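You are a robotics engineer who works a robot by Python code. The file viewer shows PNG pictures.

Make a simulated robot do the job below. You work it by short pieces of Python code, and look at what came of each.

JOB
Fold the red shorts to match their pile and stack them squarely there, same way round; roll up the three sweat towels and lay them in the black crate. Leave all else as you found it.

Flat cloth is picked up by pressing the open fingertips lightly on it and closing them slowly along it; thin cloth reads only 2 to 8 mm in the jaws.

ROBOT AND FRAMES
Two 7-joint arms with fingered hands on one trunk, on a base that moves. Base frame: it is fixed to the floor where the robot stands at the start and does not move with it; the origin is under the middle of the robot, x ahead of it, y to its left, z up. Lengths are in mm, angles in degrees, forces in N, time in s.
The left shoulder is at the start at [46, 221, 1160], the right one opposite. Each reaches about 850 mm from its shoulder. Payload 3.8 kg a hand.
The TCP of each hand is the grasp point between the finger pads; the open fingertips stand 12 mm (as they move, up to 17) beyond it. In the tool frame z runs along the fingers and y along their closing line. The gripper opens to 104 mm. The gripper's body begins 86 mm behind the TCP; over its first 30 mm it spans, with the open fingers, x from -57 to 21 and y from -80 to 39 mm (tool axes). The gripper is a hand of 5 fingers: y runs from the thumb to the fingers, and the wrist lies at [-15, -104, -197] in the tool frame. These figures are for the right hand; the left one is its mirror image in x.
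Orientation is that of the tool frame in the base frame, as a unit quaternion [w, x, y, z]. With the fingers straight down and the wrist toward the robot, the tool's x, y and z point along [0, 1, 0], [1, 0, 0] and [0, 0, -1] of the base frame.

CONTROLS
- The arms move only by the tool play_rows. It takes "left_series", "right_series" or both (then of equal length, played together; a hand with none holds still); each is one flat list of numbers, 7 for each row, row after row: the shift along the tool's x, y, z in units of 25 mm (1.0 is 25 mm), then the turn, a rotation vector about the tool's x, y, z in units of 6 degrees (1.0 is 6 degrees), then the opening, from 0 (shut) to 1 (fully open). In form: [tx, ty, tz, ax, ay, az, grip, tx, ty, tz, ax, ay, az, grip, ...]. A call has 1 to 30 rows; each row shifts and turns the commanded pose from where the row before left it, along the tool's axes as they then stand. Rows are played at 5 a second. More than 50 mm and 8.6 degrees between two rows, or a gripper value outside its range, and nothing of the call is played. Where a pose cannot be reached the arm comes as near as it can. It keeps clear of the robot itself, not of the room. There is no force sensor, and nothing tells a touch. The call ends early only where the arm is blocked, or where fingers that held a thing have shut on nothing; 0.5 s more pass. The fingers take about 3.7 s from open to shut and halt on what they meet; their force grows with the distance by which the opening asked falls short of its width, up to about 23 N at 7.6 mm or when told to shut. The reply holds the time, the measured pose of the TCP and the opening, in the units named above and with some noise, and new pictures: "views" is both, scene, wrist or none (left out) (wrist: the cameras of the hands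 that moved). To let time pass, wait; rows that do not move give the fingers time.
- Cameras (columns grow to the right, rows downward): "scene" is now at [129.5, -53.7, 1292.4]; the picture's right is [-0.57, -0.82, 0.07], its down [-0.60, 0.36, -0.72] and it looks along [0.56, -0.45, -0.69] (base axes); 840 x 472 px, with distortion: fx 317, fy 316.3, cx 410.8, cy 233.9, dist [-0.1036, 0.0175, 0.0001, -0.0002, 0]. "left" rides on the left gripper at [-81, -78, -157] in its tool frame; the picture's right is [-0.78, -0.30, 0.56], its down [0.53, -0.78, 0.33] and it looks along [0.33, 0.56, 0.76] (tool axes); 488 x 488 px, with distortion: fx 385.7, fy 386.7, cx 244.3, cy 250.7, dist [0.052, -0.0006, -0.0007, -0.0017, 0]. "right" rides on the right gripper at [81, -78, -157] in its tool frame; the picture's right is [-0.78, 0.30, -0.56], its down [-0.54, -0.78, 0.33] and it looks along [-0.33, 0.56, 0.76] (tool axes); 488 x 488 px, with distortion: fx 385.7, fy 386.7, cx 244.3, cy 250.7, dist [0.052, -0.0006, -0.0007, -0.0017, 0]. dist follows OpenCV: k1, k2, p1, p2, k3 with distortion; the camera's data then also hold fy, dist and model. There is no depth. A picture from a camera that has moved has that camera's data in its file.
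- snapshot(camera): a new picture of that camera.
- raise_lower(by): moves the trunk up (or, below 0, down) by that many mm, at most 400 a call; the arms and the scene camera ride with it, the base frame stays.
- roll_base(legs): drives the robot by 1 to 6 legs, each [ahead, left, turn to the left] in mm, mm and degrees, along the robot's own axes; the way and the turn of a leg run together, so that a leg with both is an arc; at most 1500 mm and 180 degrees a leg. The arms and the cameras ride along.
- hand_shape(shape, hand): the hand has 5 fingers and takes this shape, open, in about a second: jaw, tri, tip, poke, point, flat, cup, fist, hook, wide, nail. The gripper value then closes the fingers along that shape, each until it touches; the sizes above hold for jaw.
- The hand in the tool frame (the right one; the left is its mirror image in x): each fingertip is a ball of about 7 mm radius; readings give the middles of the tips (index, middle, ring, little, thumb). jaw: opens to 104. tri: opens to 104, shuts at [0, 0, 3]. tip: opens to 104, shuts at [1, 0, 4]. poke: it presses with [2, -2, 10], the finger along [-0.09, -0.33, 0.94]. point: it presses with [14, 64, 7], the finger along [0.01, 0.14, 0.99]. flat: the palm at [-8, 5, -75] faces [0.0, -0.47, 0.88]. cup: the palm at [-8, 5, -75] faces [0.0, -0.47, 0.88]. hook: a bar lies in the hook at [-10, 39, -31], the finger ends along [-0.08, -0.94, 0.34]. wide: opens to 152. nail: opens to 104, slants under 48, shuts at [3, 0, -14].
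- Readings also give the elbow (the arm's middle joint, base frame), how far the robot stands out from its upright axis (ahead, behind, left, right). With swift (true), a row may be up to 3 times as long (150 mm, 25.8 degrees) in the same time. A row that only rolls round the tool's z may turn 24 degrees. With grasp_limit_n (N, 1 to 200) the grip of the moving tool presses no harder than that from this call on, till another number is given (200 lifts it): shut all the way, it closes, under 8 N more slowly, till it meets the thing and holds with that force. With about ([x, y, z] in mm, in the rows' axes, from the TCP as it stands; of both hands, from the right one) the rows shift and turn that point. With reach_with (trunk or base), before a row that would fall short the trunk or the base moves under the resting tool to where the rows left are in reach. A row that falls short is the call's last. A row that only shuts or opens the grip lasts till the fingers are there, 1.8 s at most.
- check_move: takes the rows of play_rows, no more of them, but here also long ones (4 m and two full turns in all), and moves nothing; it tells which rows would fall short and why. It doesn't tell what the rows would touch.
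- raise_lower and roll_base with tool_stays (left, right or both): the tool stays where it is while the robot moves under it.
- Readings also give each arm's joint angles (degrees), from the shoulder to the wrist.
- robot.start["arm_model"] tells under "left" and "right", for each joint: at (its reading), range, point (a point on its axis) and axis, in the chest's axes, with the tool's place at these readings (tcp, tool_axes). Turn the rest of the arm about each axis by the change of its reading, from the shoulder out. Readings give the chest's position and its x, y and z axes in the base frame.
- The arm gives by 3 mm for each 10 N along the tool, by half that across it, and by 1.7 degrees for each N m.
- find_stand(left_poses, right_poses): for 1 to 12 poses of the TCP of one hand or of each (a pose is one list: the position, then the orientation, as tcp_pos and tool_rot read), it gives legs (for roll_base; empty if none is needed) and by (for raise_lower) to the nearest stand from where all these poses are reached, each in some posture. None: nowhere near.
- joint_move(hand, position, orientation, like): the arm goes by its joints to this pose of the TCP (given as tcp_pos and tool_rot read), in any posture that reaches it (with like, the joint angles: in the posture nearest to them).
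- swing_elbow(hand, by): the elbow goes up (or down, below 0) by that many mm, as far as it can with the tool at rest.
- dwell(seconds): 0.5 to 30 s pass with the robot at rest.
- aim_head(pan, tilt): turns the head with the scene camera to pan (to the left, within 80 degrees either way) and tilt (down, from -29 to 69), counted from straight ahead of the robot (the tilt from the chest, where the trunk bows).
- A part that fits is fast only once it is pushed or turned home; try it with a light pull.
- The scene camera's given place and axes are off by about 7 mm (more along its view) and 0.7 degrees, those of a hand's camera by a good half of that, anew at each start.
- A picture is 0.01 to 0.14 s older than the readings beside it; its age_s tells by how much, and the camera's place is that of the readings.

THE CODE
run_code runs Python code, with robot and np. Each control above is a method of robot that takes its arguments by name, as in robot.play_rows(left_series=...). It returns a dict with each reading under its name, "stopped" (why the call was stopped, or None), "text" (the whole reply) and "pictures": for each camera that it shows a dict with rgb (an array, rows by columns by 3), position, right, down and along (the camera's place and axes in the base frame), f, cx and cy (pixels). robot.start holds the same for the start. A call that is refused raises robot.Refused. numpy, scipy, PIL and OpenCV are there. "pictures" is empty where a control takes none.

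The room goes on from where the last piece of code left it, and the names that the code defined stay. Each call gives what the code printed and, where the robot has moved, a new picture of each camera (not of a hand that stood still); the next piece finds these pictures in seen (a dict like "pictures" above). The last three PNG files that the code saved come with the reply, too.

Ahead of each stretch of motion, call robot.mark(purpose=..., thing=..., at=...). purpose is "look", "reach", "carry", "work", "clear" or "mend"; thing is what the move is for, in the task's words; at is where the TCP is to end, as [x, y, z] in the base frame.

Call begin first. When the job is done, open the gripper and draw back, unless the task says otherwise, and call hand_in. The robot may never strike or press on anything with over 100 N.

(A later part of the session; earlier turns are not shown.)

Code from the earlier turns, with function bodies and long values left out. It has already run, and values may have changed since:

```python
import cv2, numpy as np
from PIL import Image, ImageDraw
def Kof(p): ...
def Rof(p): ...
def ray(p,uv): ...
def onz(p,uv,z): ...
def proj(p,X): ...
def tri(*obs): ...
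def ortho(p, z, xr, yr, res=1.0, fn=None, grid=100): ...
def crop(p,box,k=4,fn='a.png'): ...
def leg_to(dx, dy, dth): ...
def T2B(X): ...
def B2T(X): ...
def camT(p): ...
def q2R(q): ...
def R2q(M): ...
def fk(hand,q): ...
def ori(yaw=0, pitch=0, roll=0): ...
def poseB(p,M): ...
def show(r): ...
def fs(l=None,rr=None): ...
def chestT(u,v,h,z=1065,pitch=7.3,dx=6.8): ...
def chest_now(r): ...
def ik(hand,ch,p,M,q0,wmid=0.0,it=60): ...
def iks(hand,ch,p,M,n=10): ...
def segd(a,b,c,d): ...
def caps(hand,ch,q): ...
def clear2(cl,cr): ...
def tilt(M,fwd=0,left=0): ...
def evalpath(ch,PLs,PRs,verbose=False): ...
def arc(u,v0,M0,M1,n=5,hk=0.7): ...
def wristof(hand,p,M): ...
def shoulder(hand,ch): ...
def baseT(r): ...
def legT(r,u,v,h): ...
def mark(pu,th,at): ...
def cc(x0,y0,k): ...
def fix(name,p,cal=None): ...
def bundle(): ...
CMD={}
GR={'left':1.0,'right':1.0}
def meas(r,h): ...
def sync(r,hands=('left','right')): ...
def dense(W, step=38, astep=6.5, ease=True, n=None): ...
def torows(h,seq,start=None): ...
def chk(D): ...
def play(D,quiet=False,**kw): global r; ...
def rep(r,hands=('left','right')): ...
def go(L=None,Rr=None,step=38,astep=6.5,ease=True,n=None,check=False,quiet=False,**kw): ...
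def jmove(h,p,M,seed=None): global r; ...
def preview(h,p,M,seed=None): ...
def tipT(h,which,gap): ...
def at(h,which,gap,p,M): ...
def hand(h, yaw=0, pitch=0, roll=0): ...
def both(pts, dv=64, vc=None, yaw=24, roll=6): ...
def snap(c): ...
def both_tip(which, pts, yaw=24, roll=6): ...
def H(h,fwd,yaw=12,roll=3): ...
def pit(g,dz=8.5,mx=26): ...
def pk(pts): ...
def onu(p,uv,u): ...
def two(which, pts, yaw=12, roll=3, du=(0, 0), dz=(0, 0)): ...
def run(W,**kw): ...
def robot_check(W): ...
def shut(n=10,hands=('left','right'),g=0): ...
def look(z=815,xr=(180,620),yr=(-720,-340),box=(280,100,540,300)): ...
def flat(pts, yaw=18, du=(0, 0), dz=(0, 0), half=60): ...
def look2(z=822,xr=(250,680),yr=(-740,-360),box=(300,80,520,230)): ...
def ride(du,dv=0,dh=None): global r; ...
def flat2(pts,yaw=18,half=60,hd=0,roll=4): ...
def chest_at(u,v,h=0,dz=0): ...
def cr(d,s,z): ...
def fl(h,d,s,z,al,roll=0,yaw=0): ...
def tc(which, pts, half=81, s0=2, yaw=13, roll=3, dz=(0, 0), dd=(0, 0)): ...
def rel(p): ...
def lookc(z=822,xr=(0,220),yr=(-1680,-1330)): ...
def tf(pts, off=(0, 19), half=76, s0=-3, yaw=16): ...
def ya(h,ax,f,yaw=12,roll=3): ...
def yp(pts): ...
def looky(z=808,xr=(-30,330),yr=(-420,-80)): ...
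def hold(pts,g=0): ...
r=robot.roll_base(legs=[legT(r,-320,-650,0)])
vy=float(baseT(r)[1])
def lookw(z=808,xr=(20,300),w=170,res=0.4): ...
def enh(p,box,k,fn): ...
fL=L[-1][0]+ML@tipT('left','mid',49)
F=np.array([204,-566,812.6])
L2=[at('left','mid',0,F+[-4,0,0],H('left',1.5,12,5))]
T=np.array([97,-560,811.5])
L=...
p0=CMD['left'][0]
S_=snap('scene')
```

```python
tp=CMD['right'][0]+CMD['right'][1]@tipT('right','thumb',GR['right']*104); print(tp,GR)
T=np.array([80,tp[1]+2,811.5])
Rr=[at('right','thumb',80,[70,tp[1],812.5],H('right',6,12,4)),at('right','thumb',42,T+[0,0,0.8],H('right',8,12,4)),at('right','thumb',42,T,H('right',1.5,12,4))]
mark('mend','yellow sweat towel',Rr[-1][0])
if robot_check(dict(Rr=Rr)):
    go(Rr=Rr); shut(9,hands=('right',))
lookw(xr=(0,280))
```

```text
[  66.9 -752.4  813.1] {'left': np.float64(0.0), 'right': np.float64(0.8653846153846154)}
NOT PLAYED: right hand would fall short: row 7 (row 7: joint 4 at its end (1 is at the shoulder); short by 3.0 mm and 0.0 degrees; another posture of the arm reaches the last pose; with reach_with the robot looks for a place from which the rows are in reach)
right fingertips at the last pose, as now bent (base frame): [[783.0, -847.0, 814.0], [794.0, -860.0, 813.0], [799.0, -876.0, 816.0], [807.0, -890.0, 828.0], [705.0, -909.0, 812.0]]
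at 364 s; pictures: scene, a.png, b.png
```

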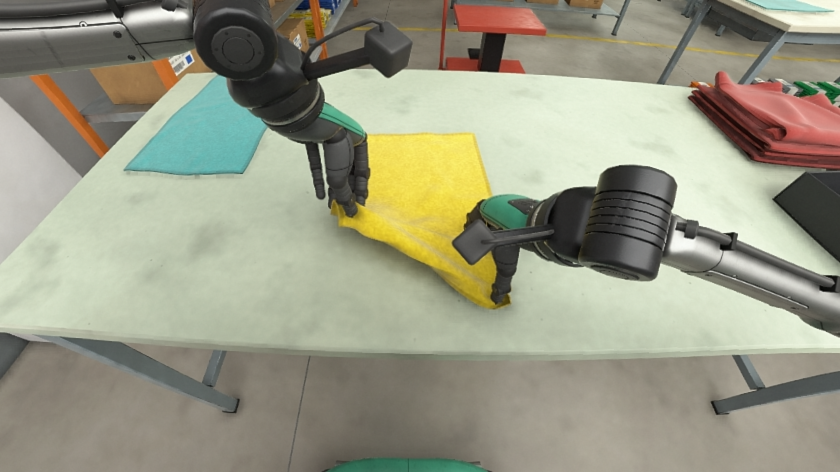

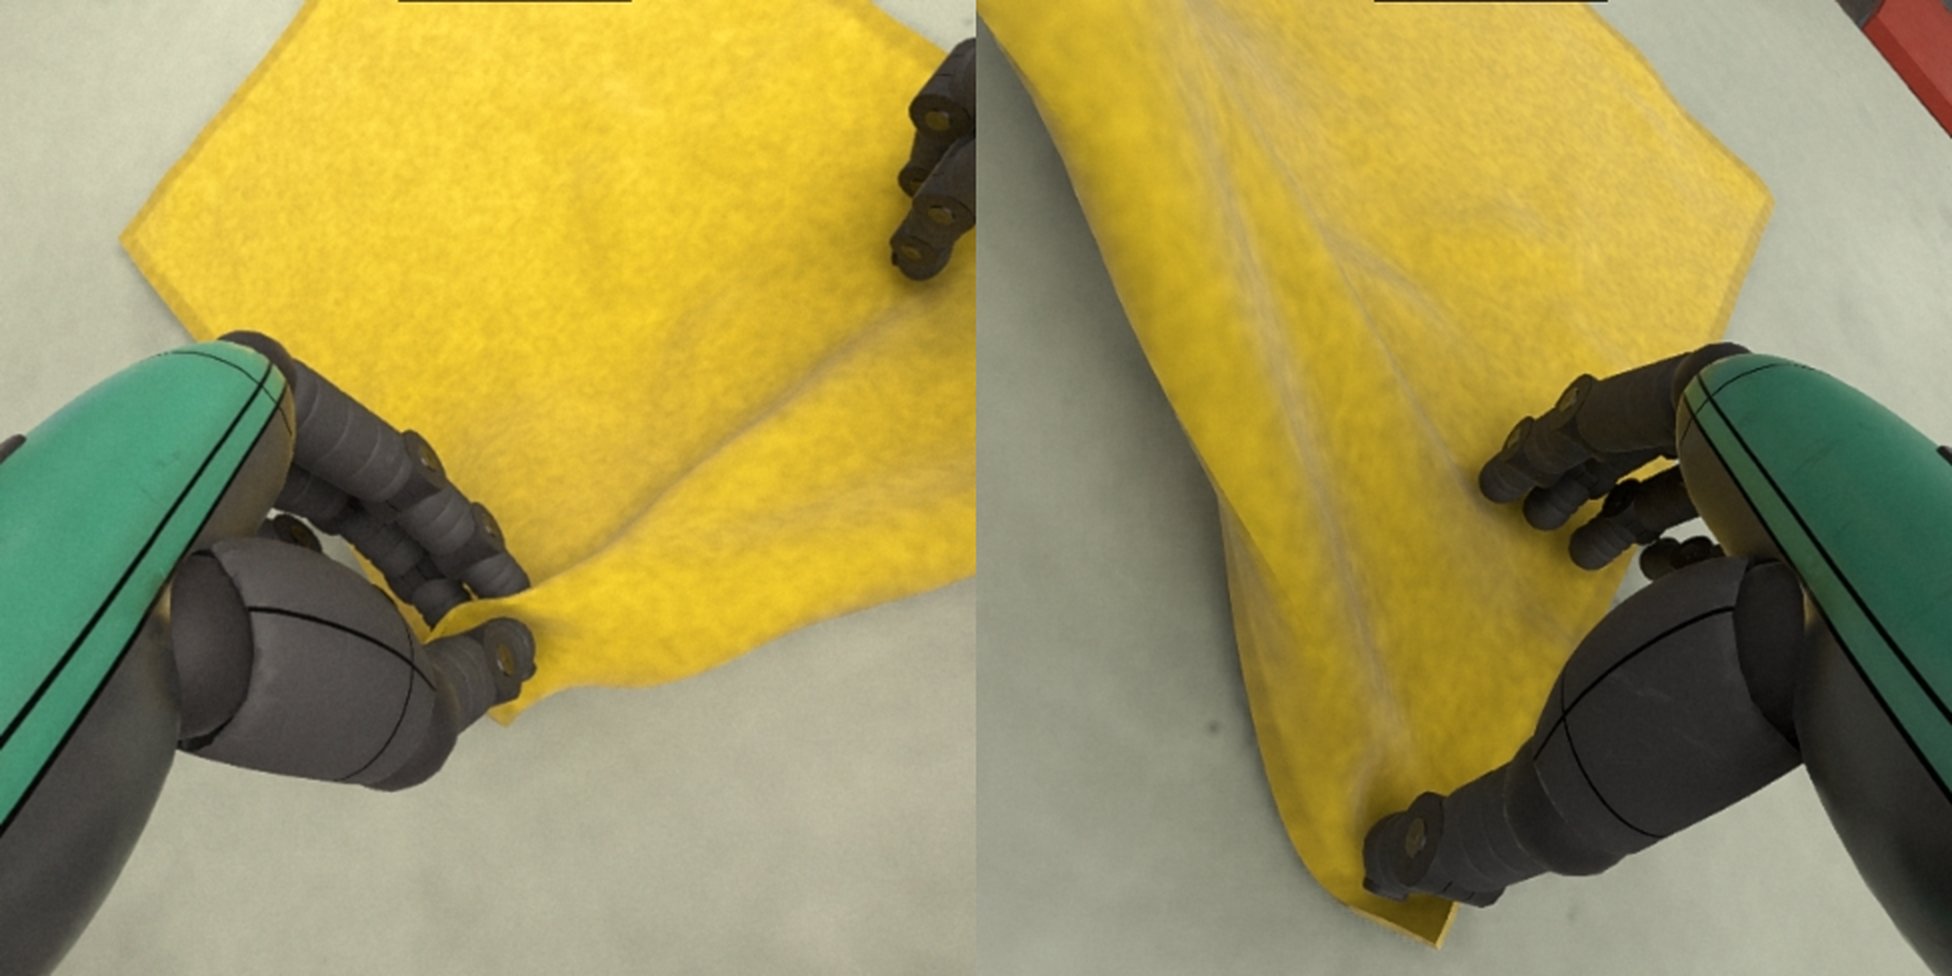

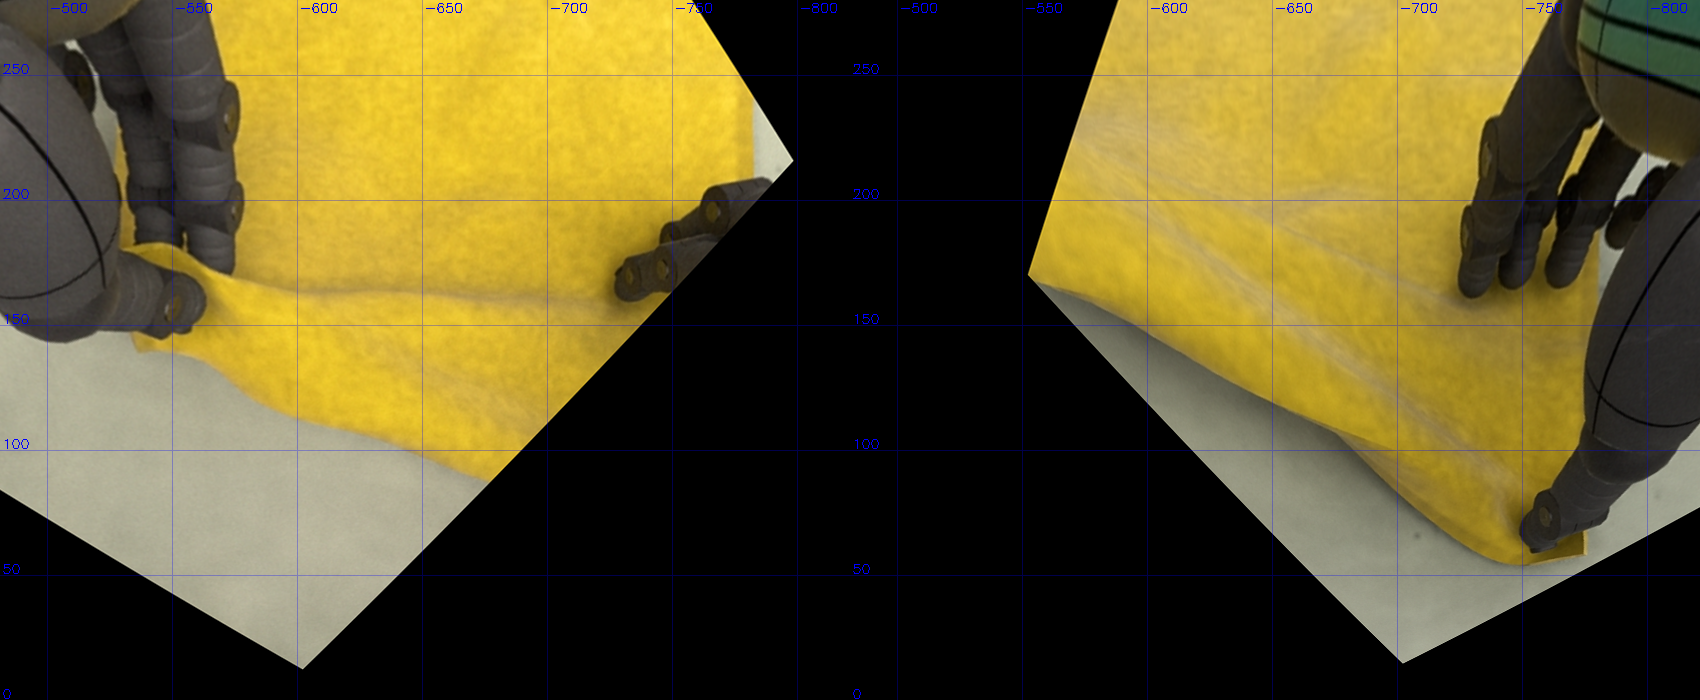

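```python
T=np.array([92,tp[1]+3,811.5])
Rr=[at('right','thumb',78,[74,tp[1],812.5],H('right',4.5,12,4)),at('right','thumb',42,T+[0,0,0.8],H('right',6,12,4)),at('right','thumb',42,T,H('right',1.5,12,4))]
if robot_check(dict(Rr=Rr)):
    go(Rr=Rr); shut(9,hands=('right',))
    W=dict(L=[(np.array([175,-566,925.]),H('left',-28,12,4),0)],Rr=[(np.array([155,-735,935.]),H('right',-28,12,4),0)])
    print(r['right_finger_gap'])
    if r['right_finger_gap']>2.5: run(W)
S_=snap('scene'); crop(S_,(300,80,540,300),5,'c.png')
lookw(xr=(0,280))
```

```text
STOPPED stopped in row 11 (right hand): the held thing left the tool; the commanded pose is now the measured one
right [ 119.1 -743.4  818.1] dev [0. 0. 0.] ang 0.0 gap 43.6 q [67, 57, -60, 140, 41, -82, 64] elb [  -87. -1099.   947.] tips [[5.8, 29.0, 3.9], [-10.8, 28.5, 4.3], [0.1, -31.0, 3.2]]
t 367.2 chest z 1057.9
right [ 119.1 -743.6  817.1] dev [ 0.1 -0.1 -1. ] ang 0.1 gap 8.6 q [67, 57, -60, 140, 41, -82, 64] elb [  -87. -1099.   947.] tips [[7.3, 12.3, 2.0], [-11.2, 10.9, 2.9], [2.3, -3.0, -0.1]]
t 370.1 chest z 1057.9
8.6
left [ 174.5 -565.9  926.6] dev [-0.5  0.1  1.6] ang 0.6 gap 5.0 q [125, 42, -98, 101, 104, -79, 50] elb [ -18. -254. 1124.] tips [[-6.7, 11.0, 3.6], [11.2, 10.0, 4.2], [-1.1, -4.2, 1.1]]
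right [ 154.9 -734.9  934.7] dev [-0.1  0.1 -0.3] ang 0.3 gap 5.8 q [90, 39, -55, 106, 83, -105, 54] elb [    3. -1031.  1002.] tips [[6.5, 10.8, 3.9], [-10.0, 10.1, 3.0], [1.9, -4.4, 0.4]]
t 372.0 chest z 1058.0
at 372 s; pictures: scene, right, left, c.png, a.png, b.png
```

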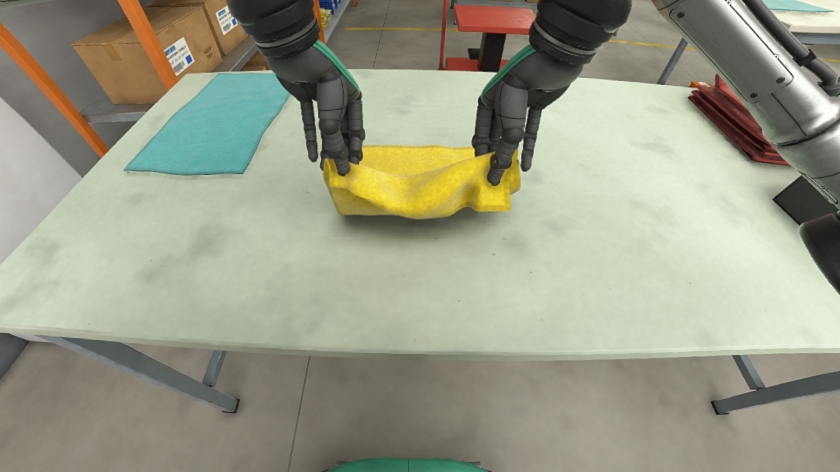

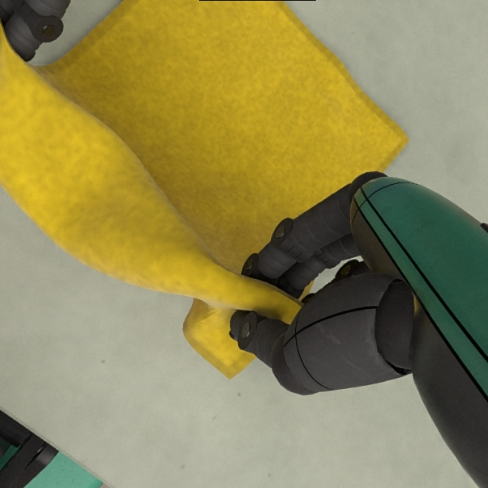

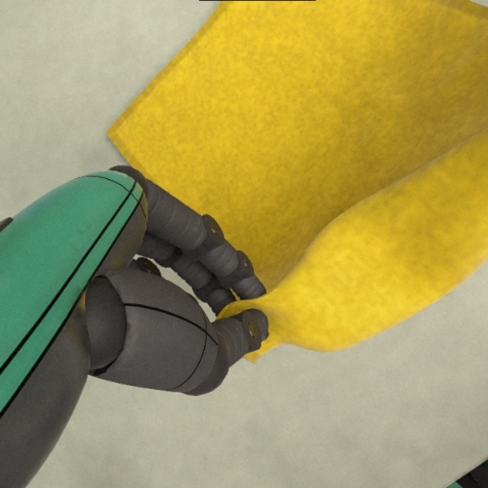

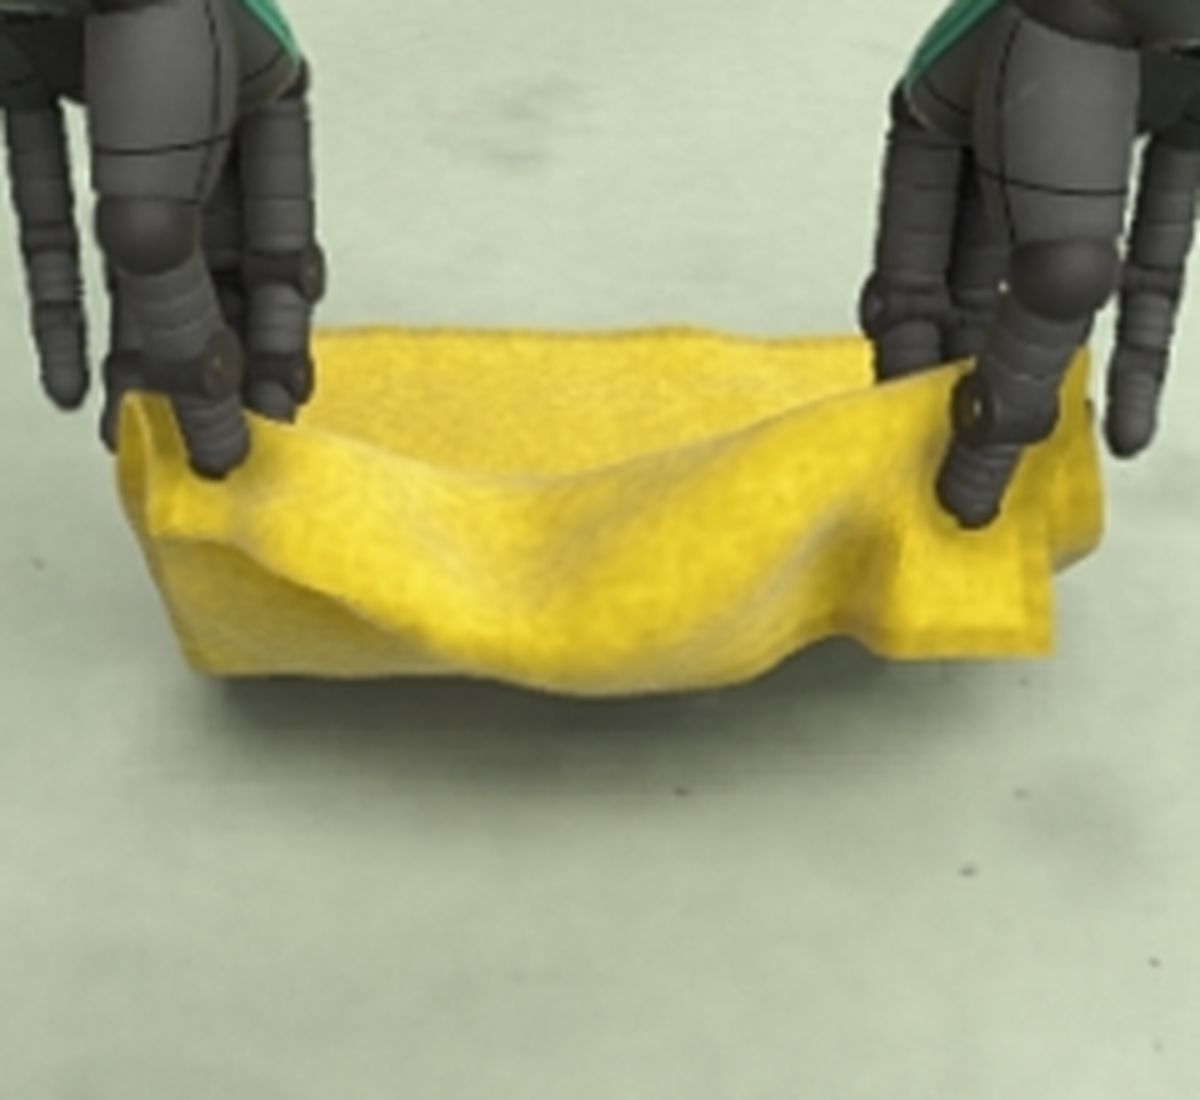

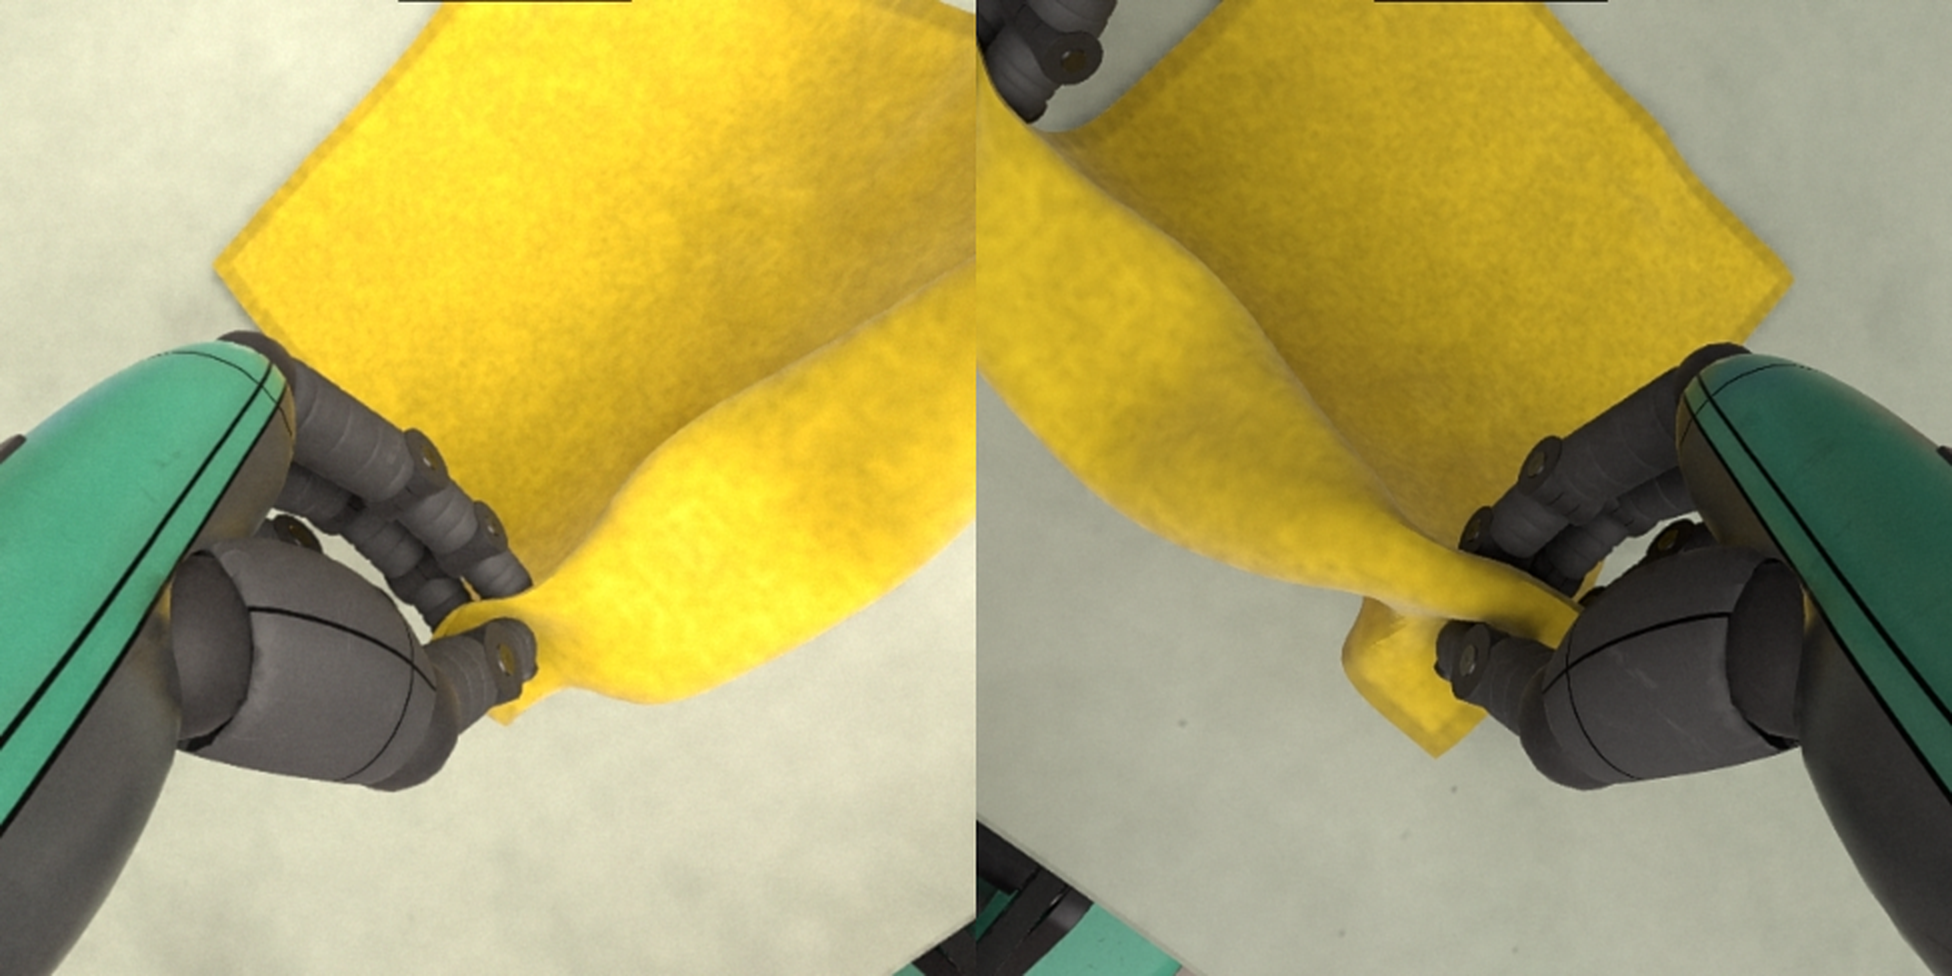

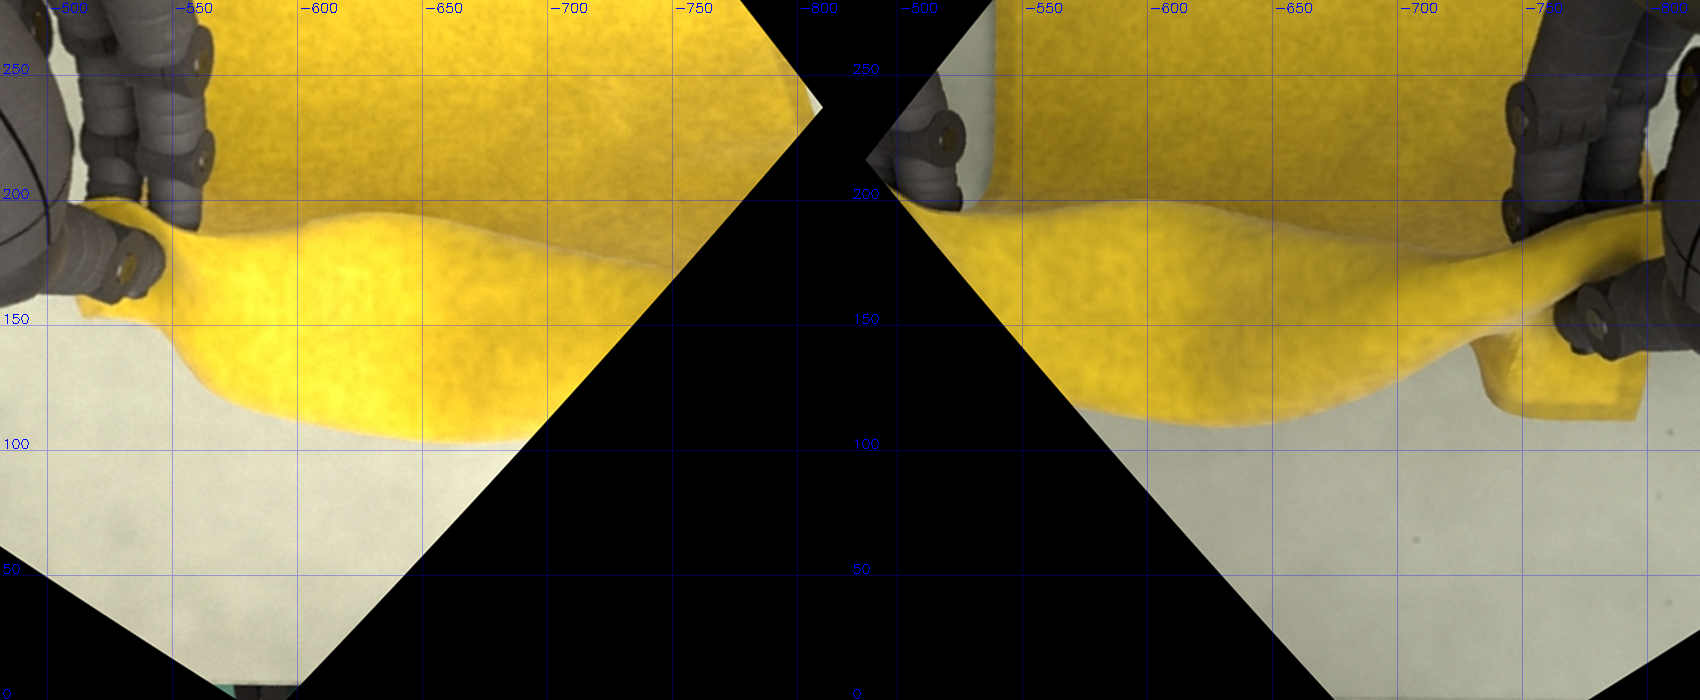

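```python
def hold2(pts,dl=(0,0)):
    W=hold(pts)
    return W
def hp(pts):
    # (u, z, pitch, half, left offset u, left offset z)
    L=[];Rr=[]
    for u,z,f,half,du,dz in pts:
        L.append((np.array([u+du,vy+half,z+dz]),H('left',f),0)); Rr.append((np.array([u,vy-half,z]),H('right',f),0))
    return dict(L=L,Rr=Rr)
W=hp([(150,1050,0,90,14,-14),(135,1165,22,92,0,-20)])
W2=hp([(185,1120,24,92,-4,-18),(300,990,22,92,-12,-13),(410,880,18,92,-19,-5),(470,835,16,92,-21,0)])
go(L=W['L']+W2['L'],Rr=W['Rr']+W2['Rr'],check=True)
```

```text
check 22 rows: every row is in reach
left fingertips at the last pose, as now bent (base frame): [[1001.0, -577.0, 837.0], [996.0, -561.0, 837.0], [987.0, -546.0, 839.0], [982.0, -532.0, 851.0], [984.0, -575.0, 836.0]]
right fingertips at the last pose, as now bent (base frame): [[1085.0, -723.0, 835.0], [1094.0, -737.0, 835.0], [1100.0, -755.0, 836.0], [1108.0, -767.0, 849.0], [1076.0, -736.0, 833.0]]
at 372 s; pictures: scene
```

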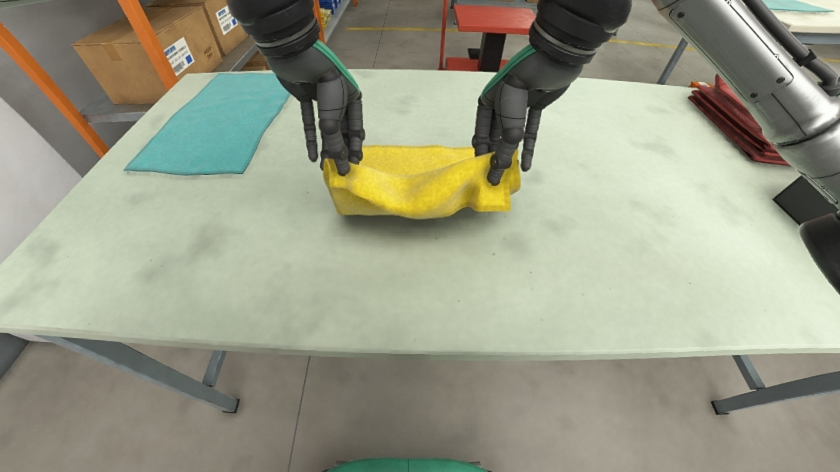

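```python
mark('mend','yellow sweat towel',W2['Rr'][-1][0])
go(**W,step=34)
S_=snap('scene'); cs=fix('scene',S_); Image.fromarray(S_['rgb']).resize((1680,944),Image.LANCZOS).save('a.png')
```

```text
left [ 134.3 -559.7 1145.8] dev [-0.7 -0.6  0.8] ang 0.3 gap 5.0 q [150, 53, -86, 126, 83, -80, 64] elb [-106. -209. 1190.] tips [[-5.8, 13.2, 3.7], [11.3, 11.8, 4.4], [-0.7, -3.9, 1.6]]
right [ 134.7 -744.1 1164.3] dev [-0.3 -1.  -0.7] ang 0.2 gap 3.6 q [119, 45, -50, 124, 72, -101, 58] elb [  -27. -1060.  1120.] tips [[8.4, 12.0, 5.0], [-11.3, 11.8, 4.1], [1.9, -2.1, 0.8]]
t 375.3 chest z 1058.5
at 376 s; pictures: scene, right, left, a.png
```

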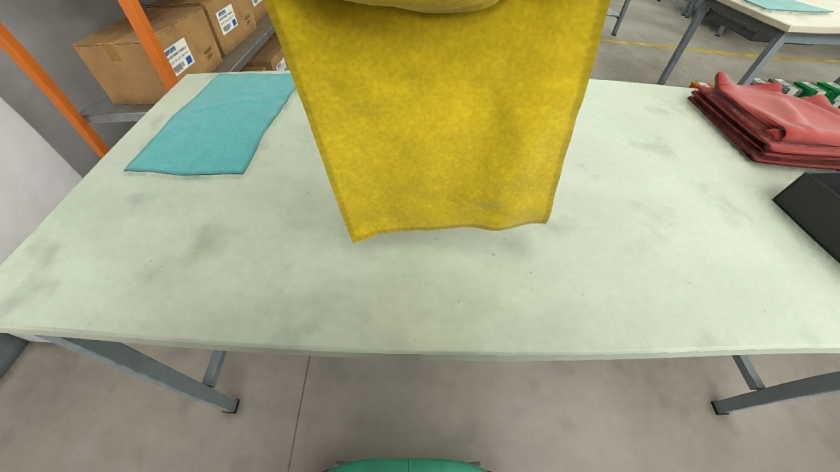

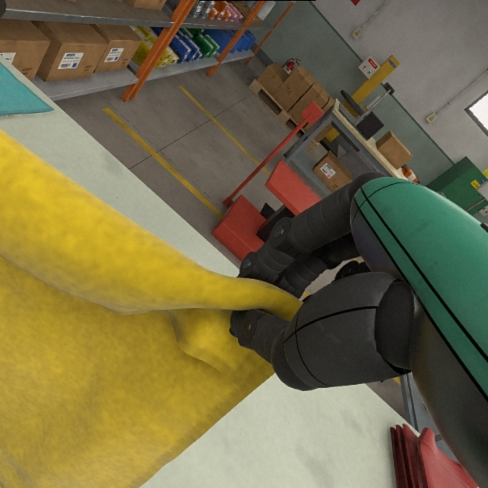

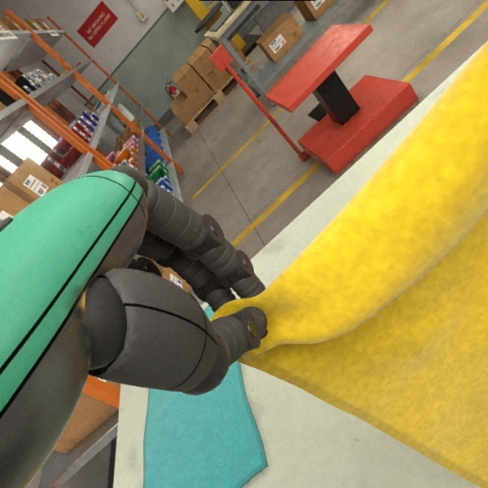

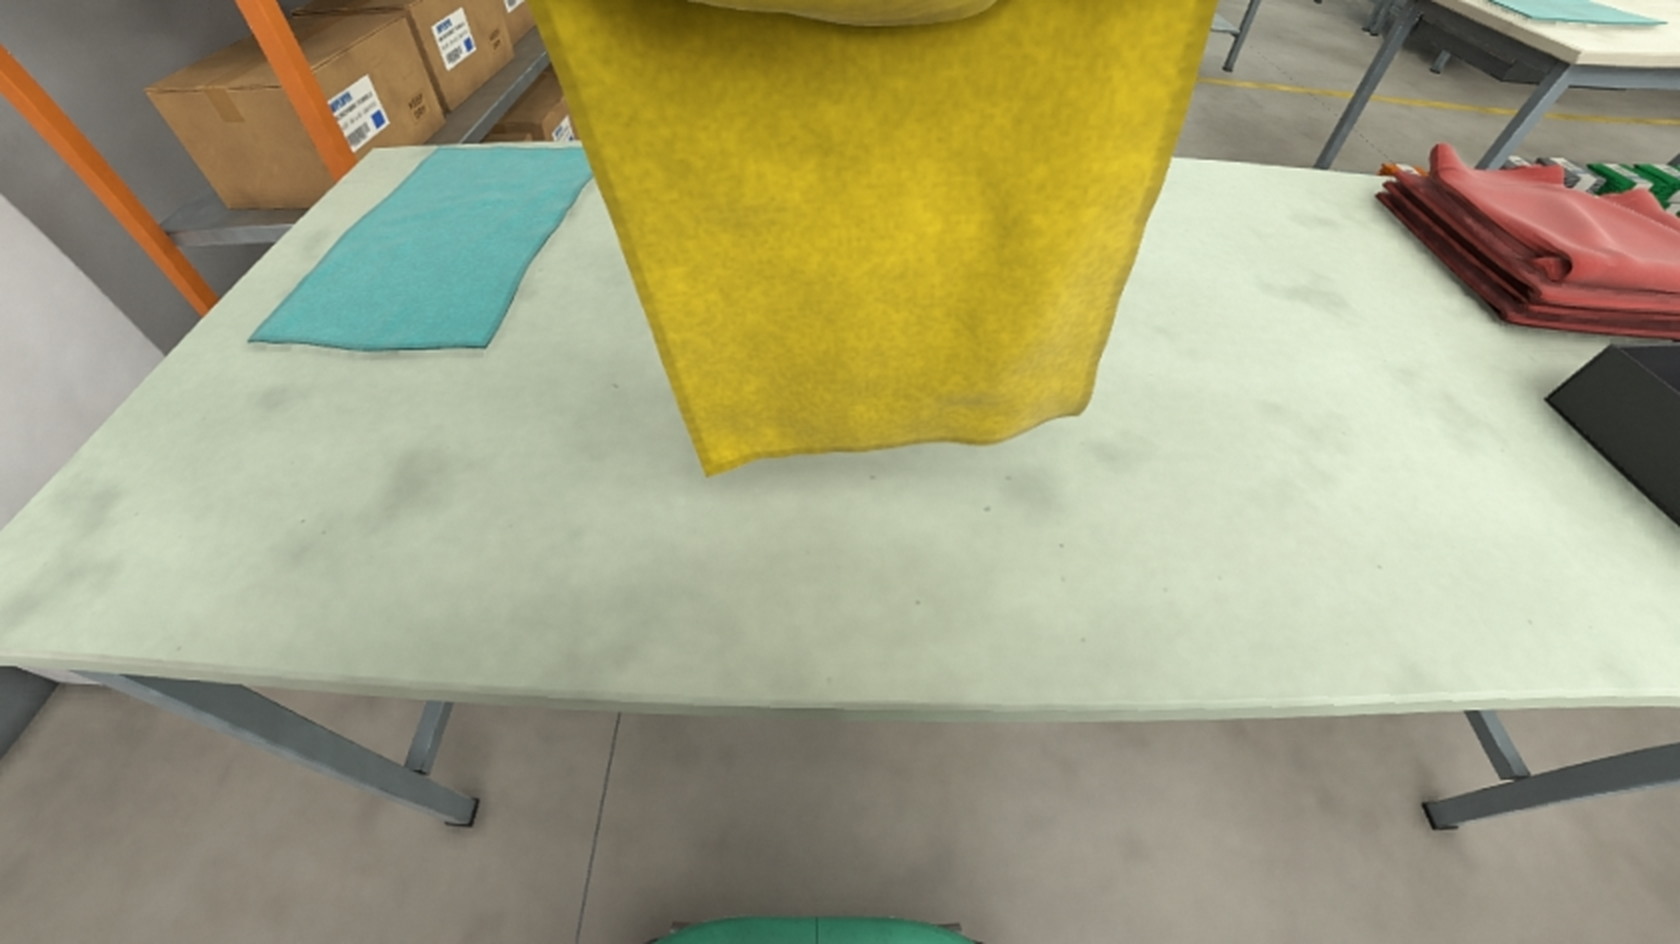

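```python
W2=hp([(200,1122,24,92,-4,-16),(320,1000,22,92,-10,-10),(430,885,16,92,-14,-4),(495,838,10,92,-15,0)])
if robot_check(W2): go(**W2,step=30)
def look3(z=808,xr=(60,640),w=200,res=0.7):
    S_=snap('scene'); Lp=snap('left'); Rp=snap('right')
    Image.fromarray(np.hstack([Lp['rgb'],Rp['rgb']])).resize((1952,976),Image.LANCZOS).save('a.png')
    Image.fromarray(np.hstack([ortho(fix(n,p),z,xr,(vy-w,vy+w),res,None,50) for n,p in (('left',Lp),('scene',S_),('right',Rp))])).save('b.png')
look3()
```

```text
left [ 480.4 -559.1  840. ] dev [ 0.4 -0.   2. ] ang 0.3 gap 4.7 q [106, 14, -100, 43, 80, -39, 25] elb [  48. -384. 1047.] tips [[-6.4, 12.1, 4.4], [11.3, 11.8, 4.4], [-0.7, -3.9, 1.6]]
right [ 495.7 -743.5  837.6] dev [ 0.7 -0.4 -0.4] ang 0.2 gap 3.6 q [95, 9, -68, 34, 58, -47, 13] elb [  51. -888. 1009.] tips [[8.4, 12.0, 5.0], [-11.3, 11.8, 4.1], [2.4, -3.2, 1.0]]
t 381.9 chest z 1058.7
at 383 s; pictures: scene, right, left, a.png, b.png
```

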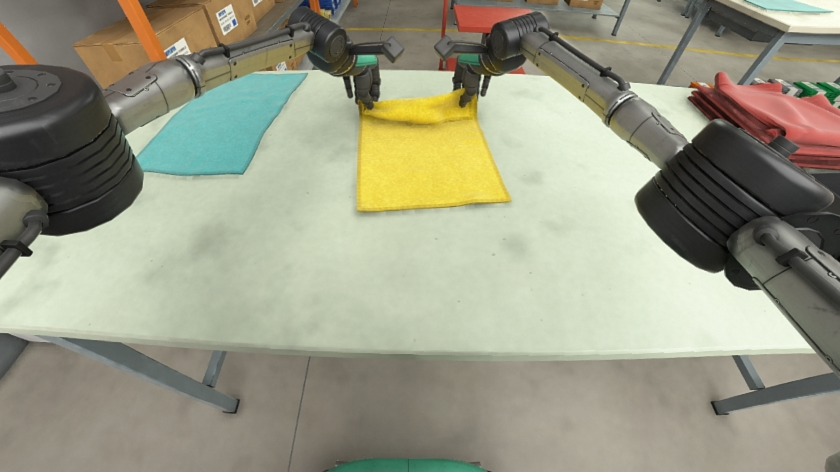

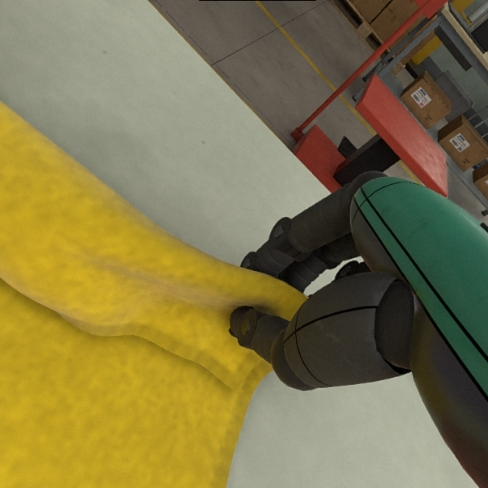

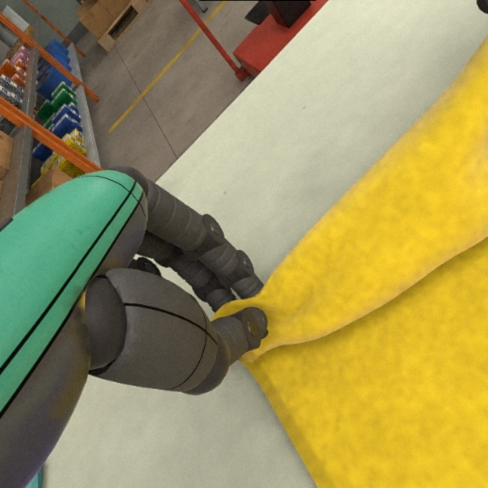

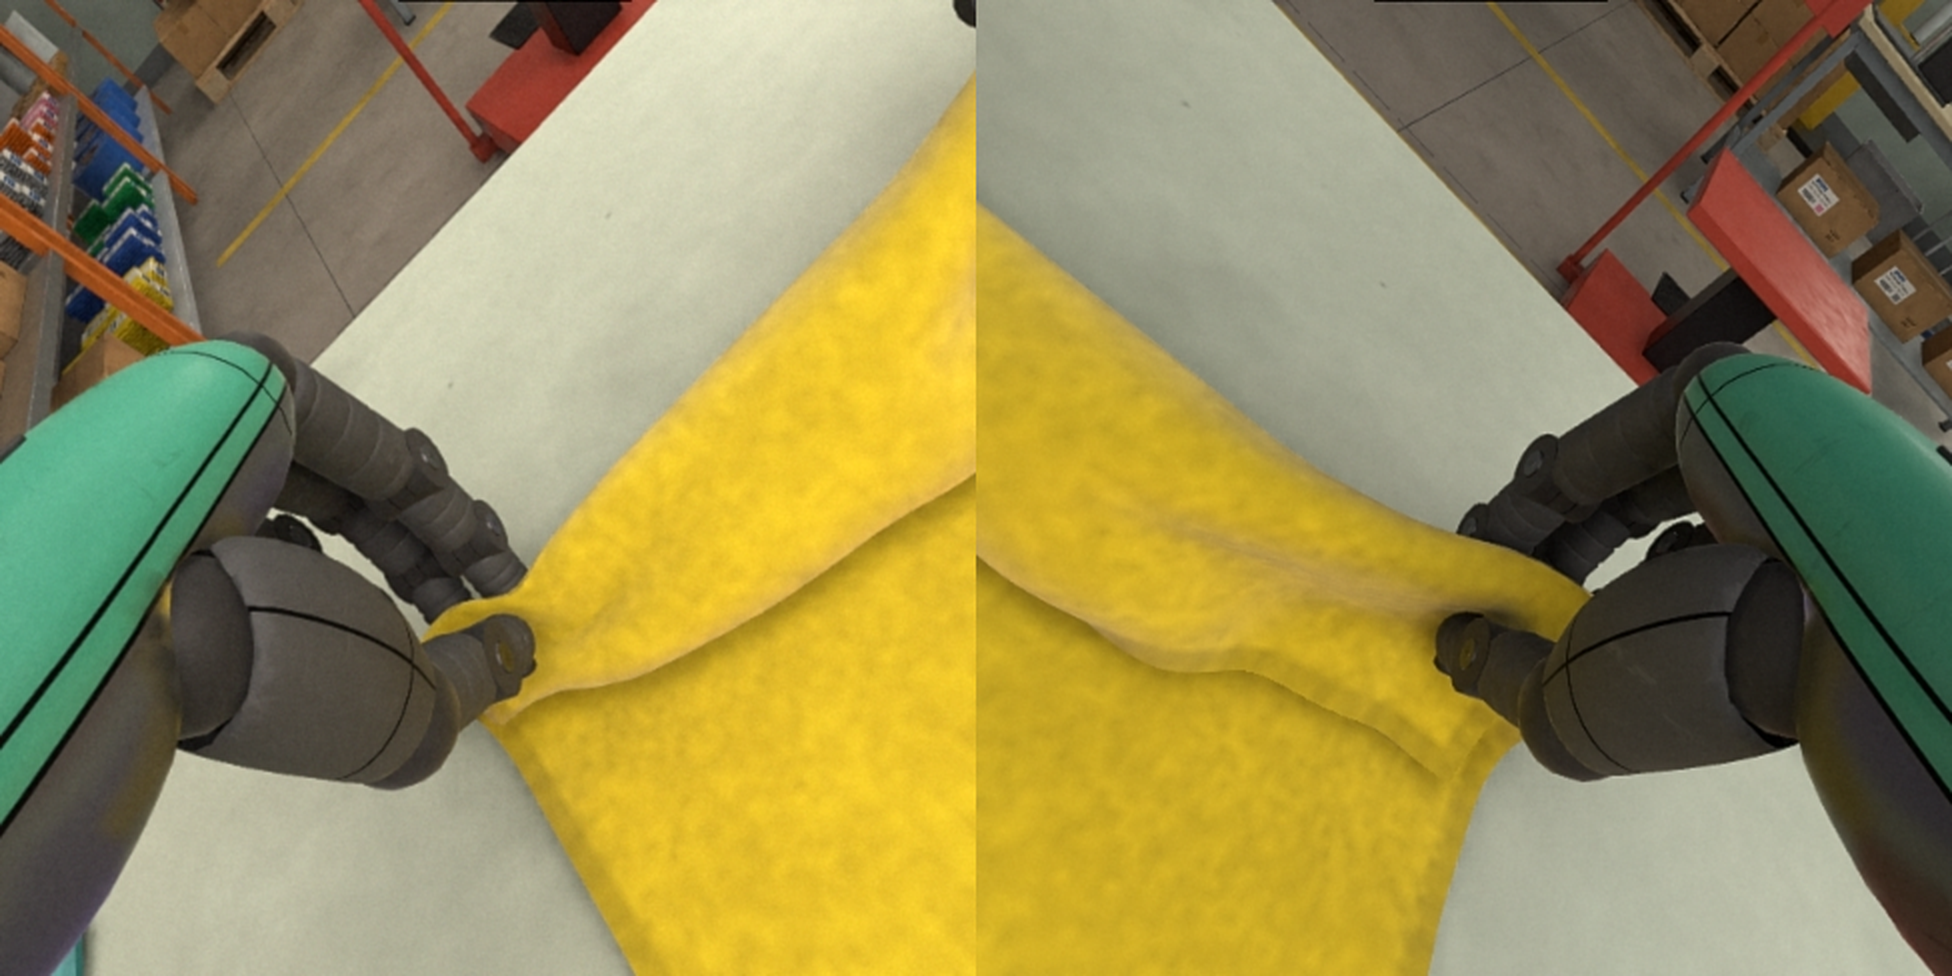

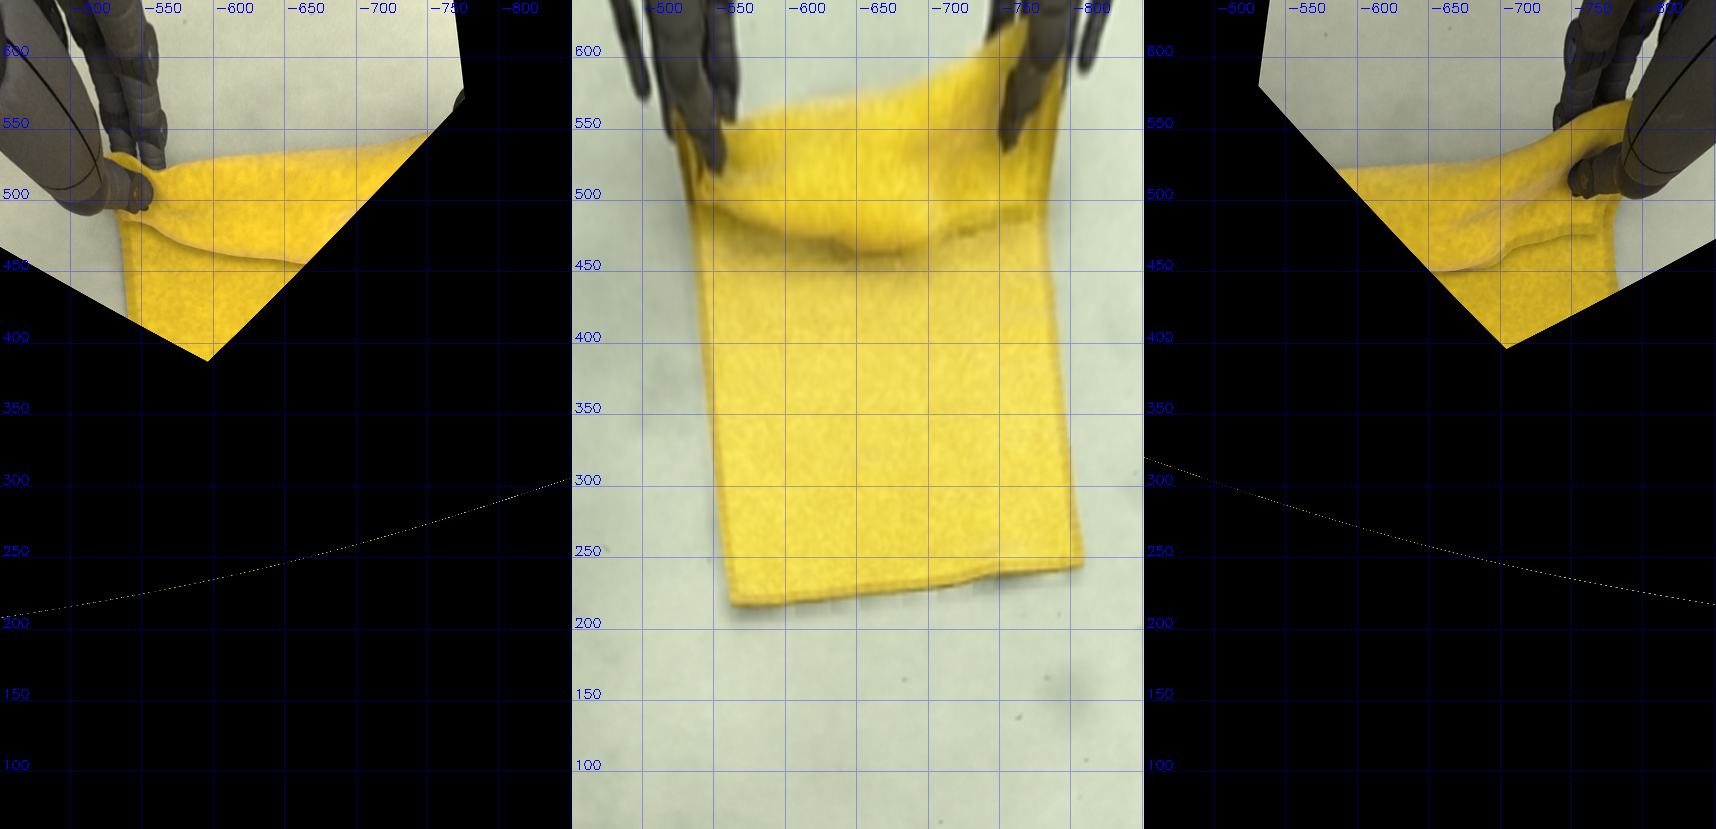

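```python
W=two('thumb',[(492,vy,92,834,14,20),(525,vy,92,836,24,45),(555,vy,92,850,33,56),(535,vy,92,905,32,56)],du=(-12,0))
mark('clear','yellow sweat towel',W['Rr'][-1][0])
if robot_check(W): go(**W,step=18)
look3(xr=(180,700),res=0.65)
```

```text
NOT PLAYED: left hand would fall short: row 11 (row 11: the arm is stretched; short by 23.0 mm and 4.0 degrees; another posture of the arm reaches the last pose; with reach_with the robot looks for a place from which the rows are in reach)
right hand would fall short: row 9, 10, 11 (row 9: the arm is stretched; short by 6.0 mm and 1.0 degrees; another posture of the arm reaches the last pose; with reach_with the robot looks for a place from which the rows are in reach)
left fingertips at the last pose, as now bent (base frame): [[1096.0, -544.0, 931.0], [1092.0, -528.0, 932.0], [1081.0, -513.0, 933.0], [1073.0, -500.0, 945.0], [1081.0, -542.0, 926.0]]
right fingertips at the last pose, as now bent (base frame): [[1167.0, -678.0, 928.0], [1177.0, -694.0, 929.0], [1181.0, -712.0, 929.0], [1185.0, -726.0, 943.0], [1159.0, -691.0, 924.0]]
at 383 s; pictures: scene, a.png, b.png
```

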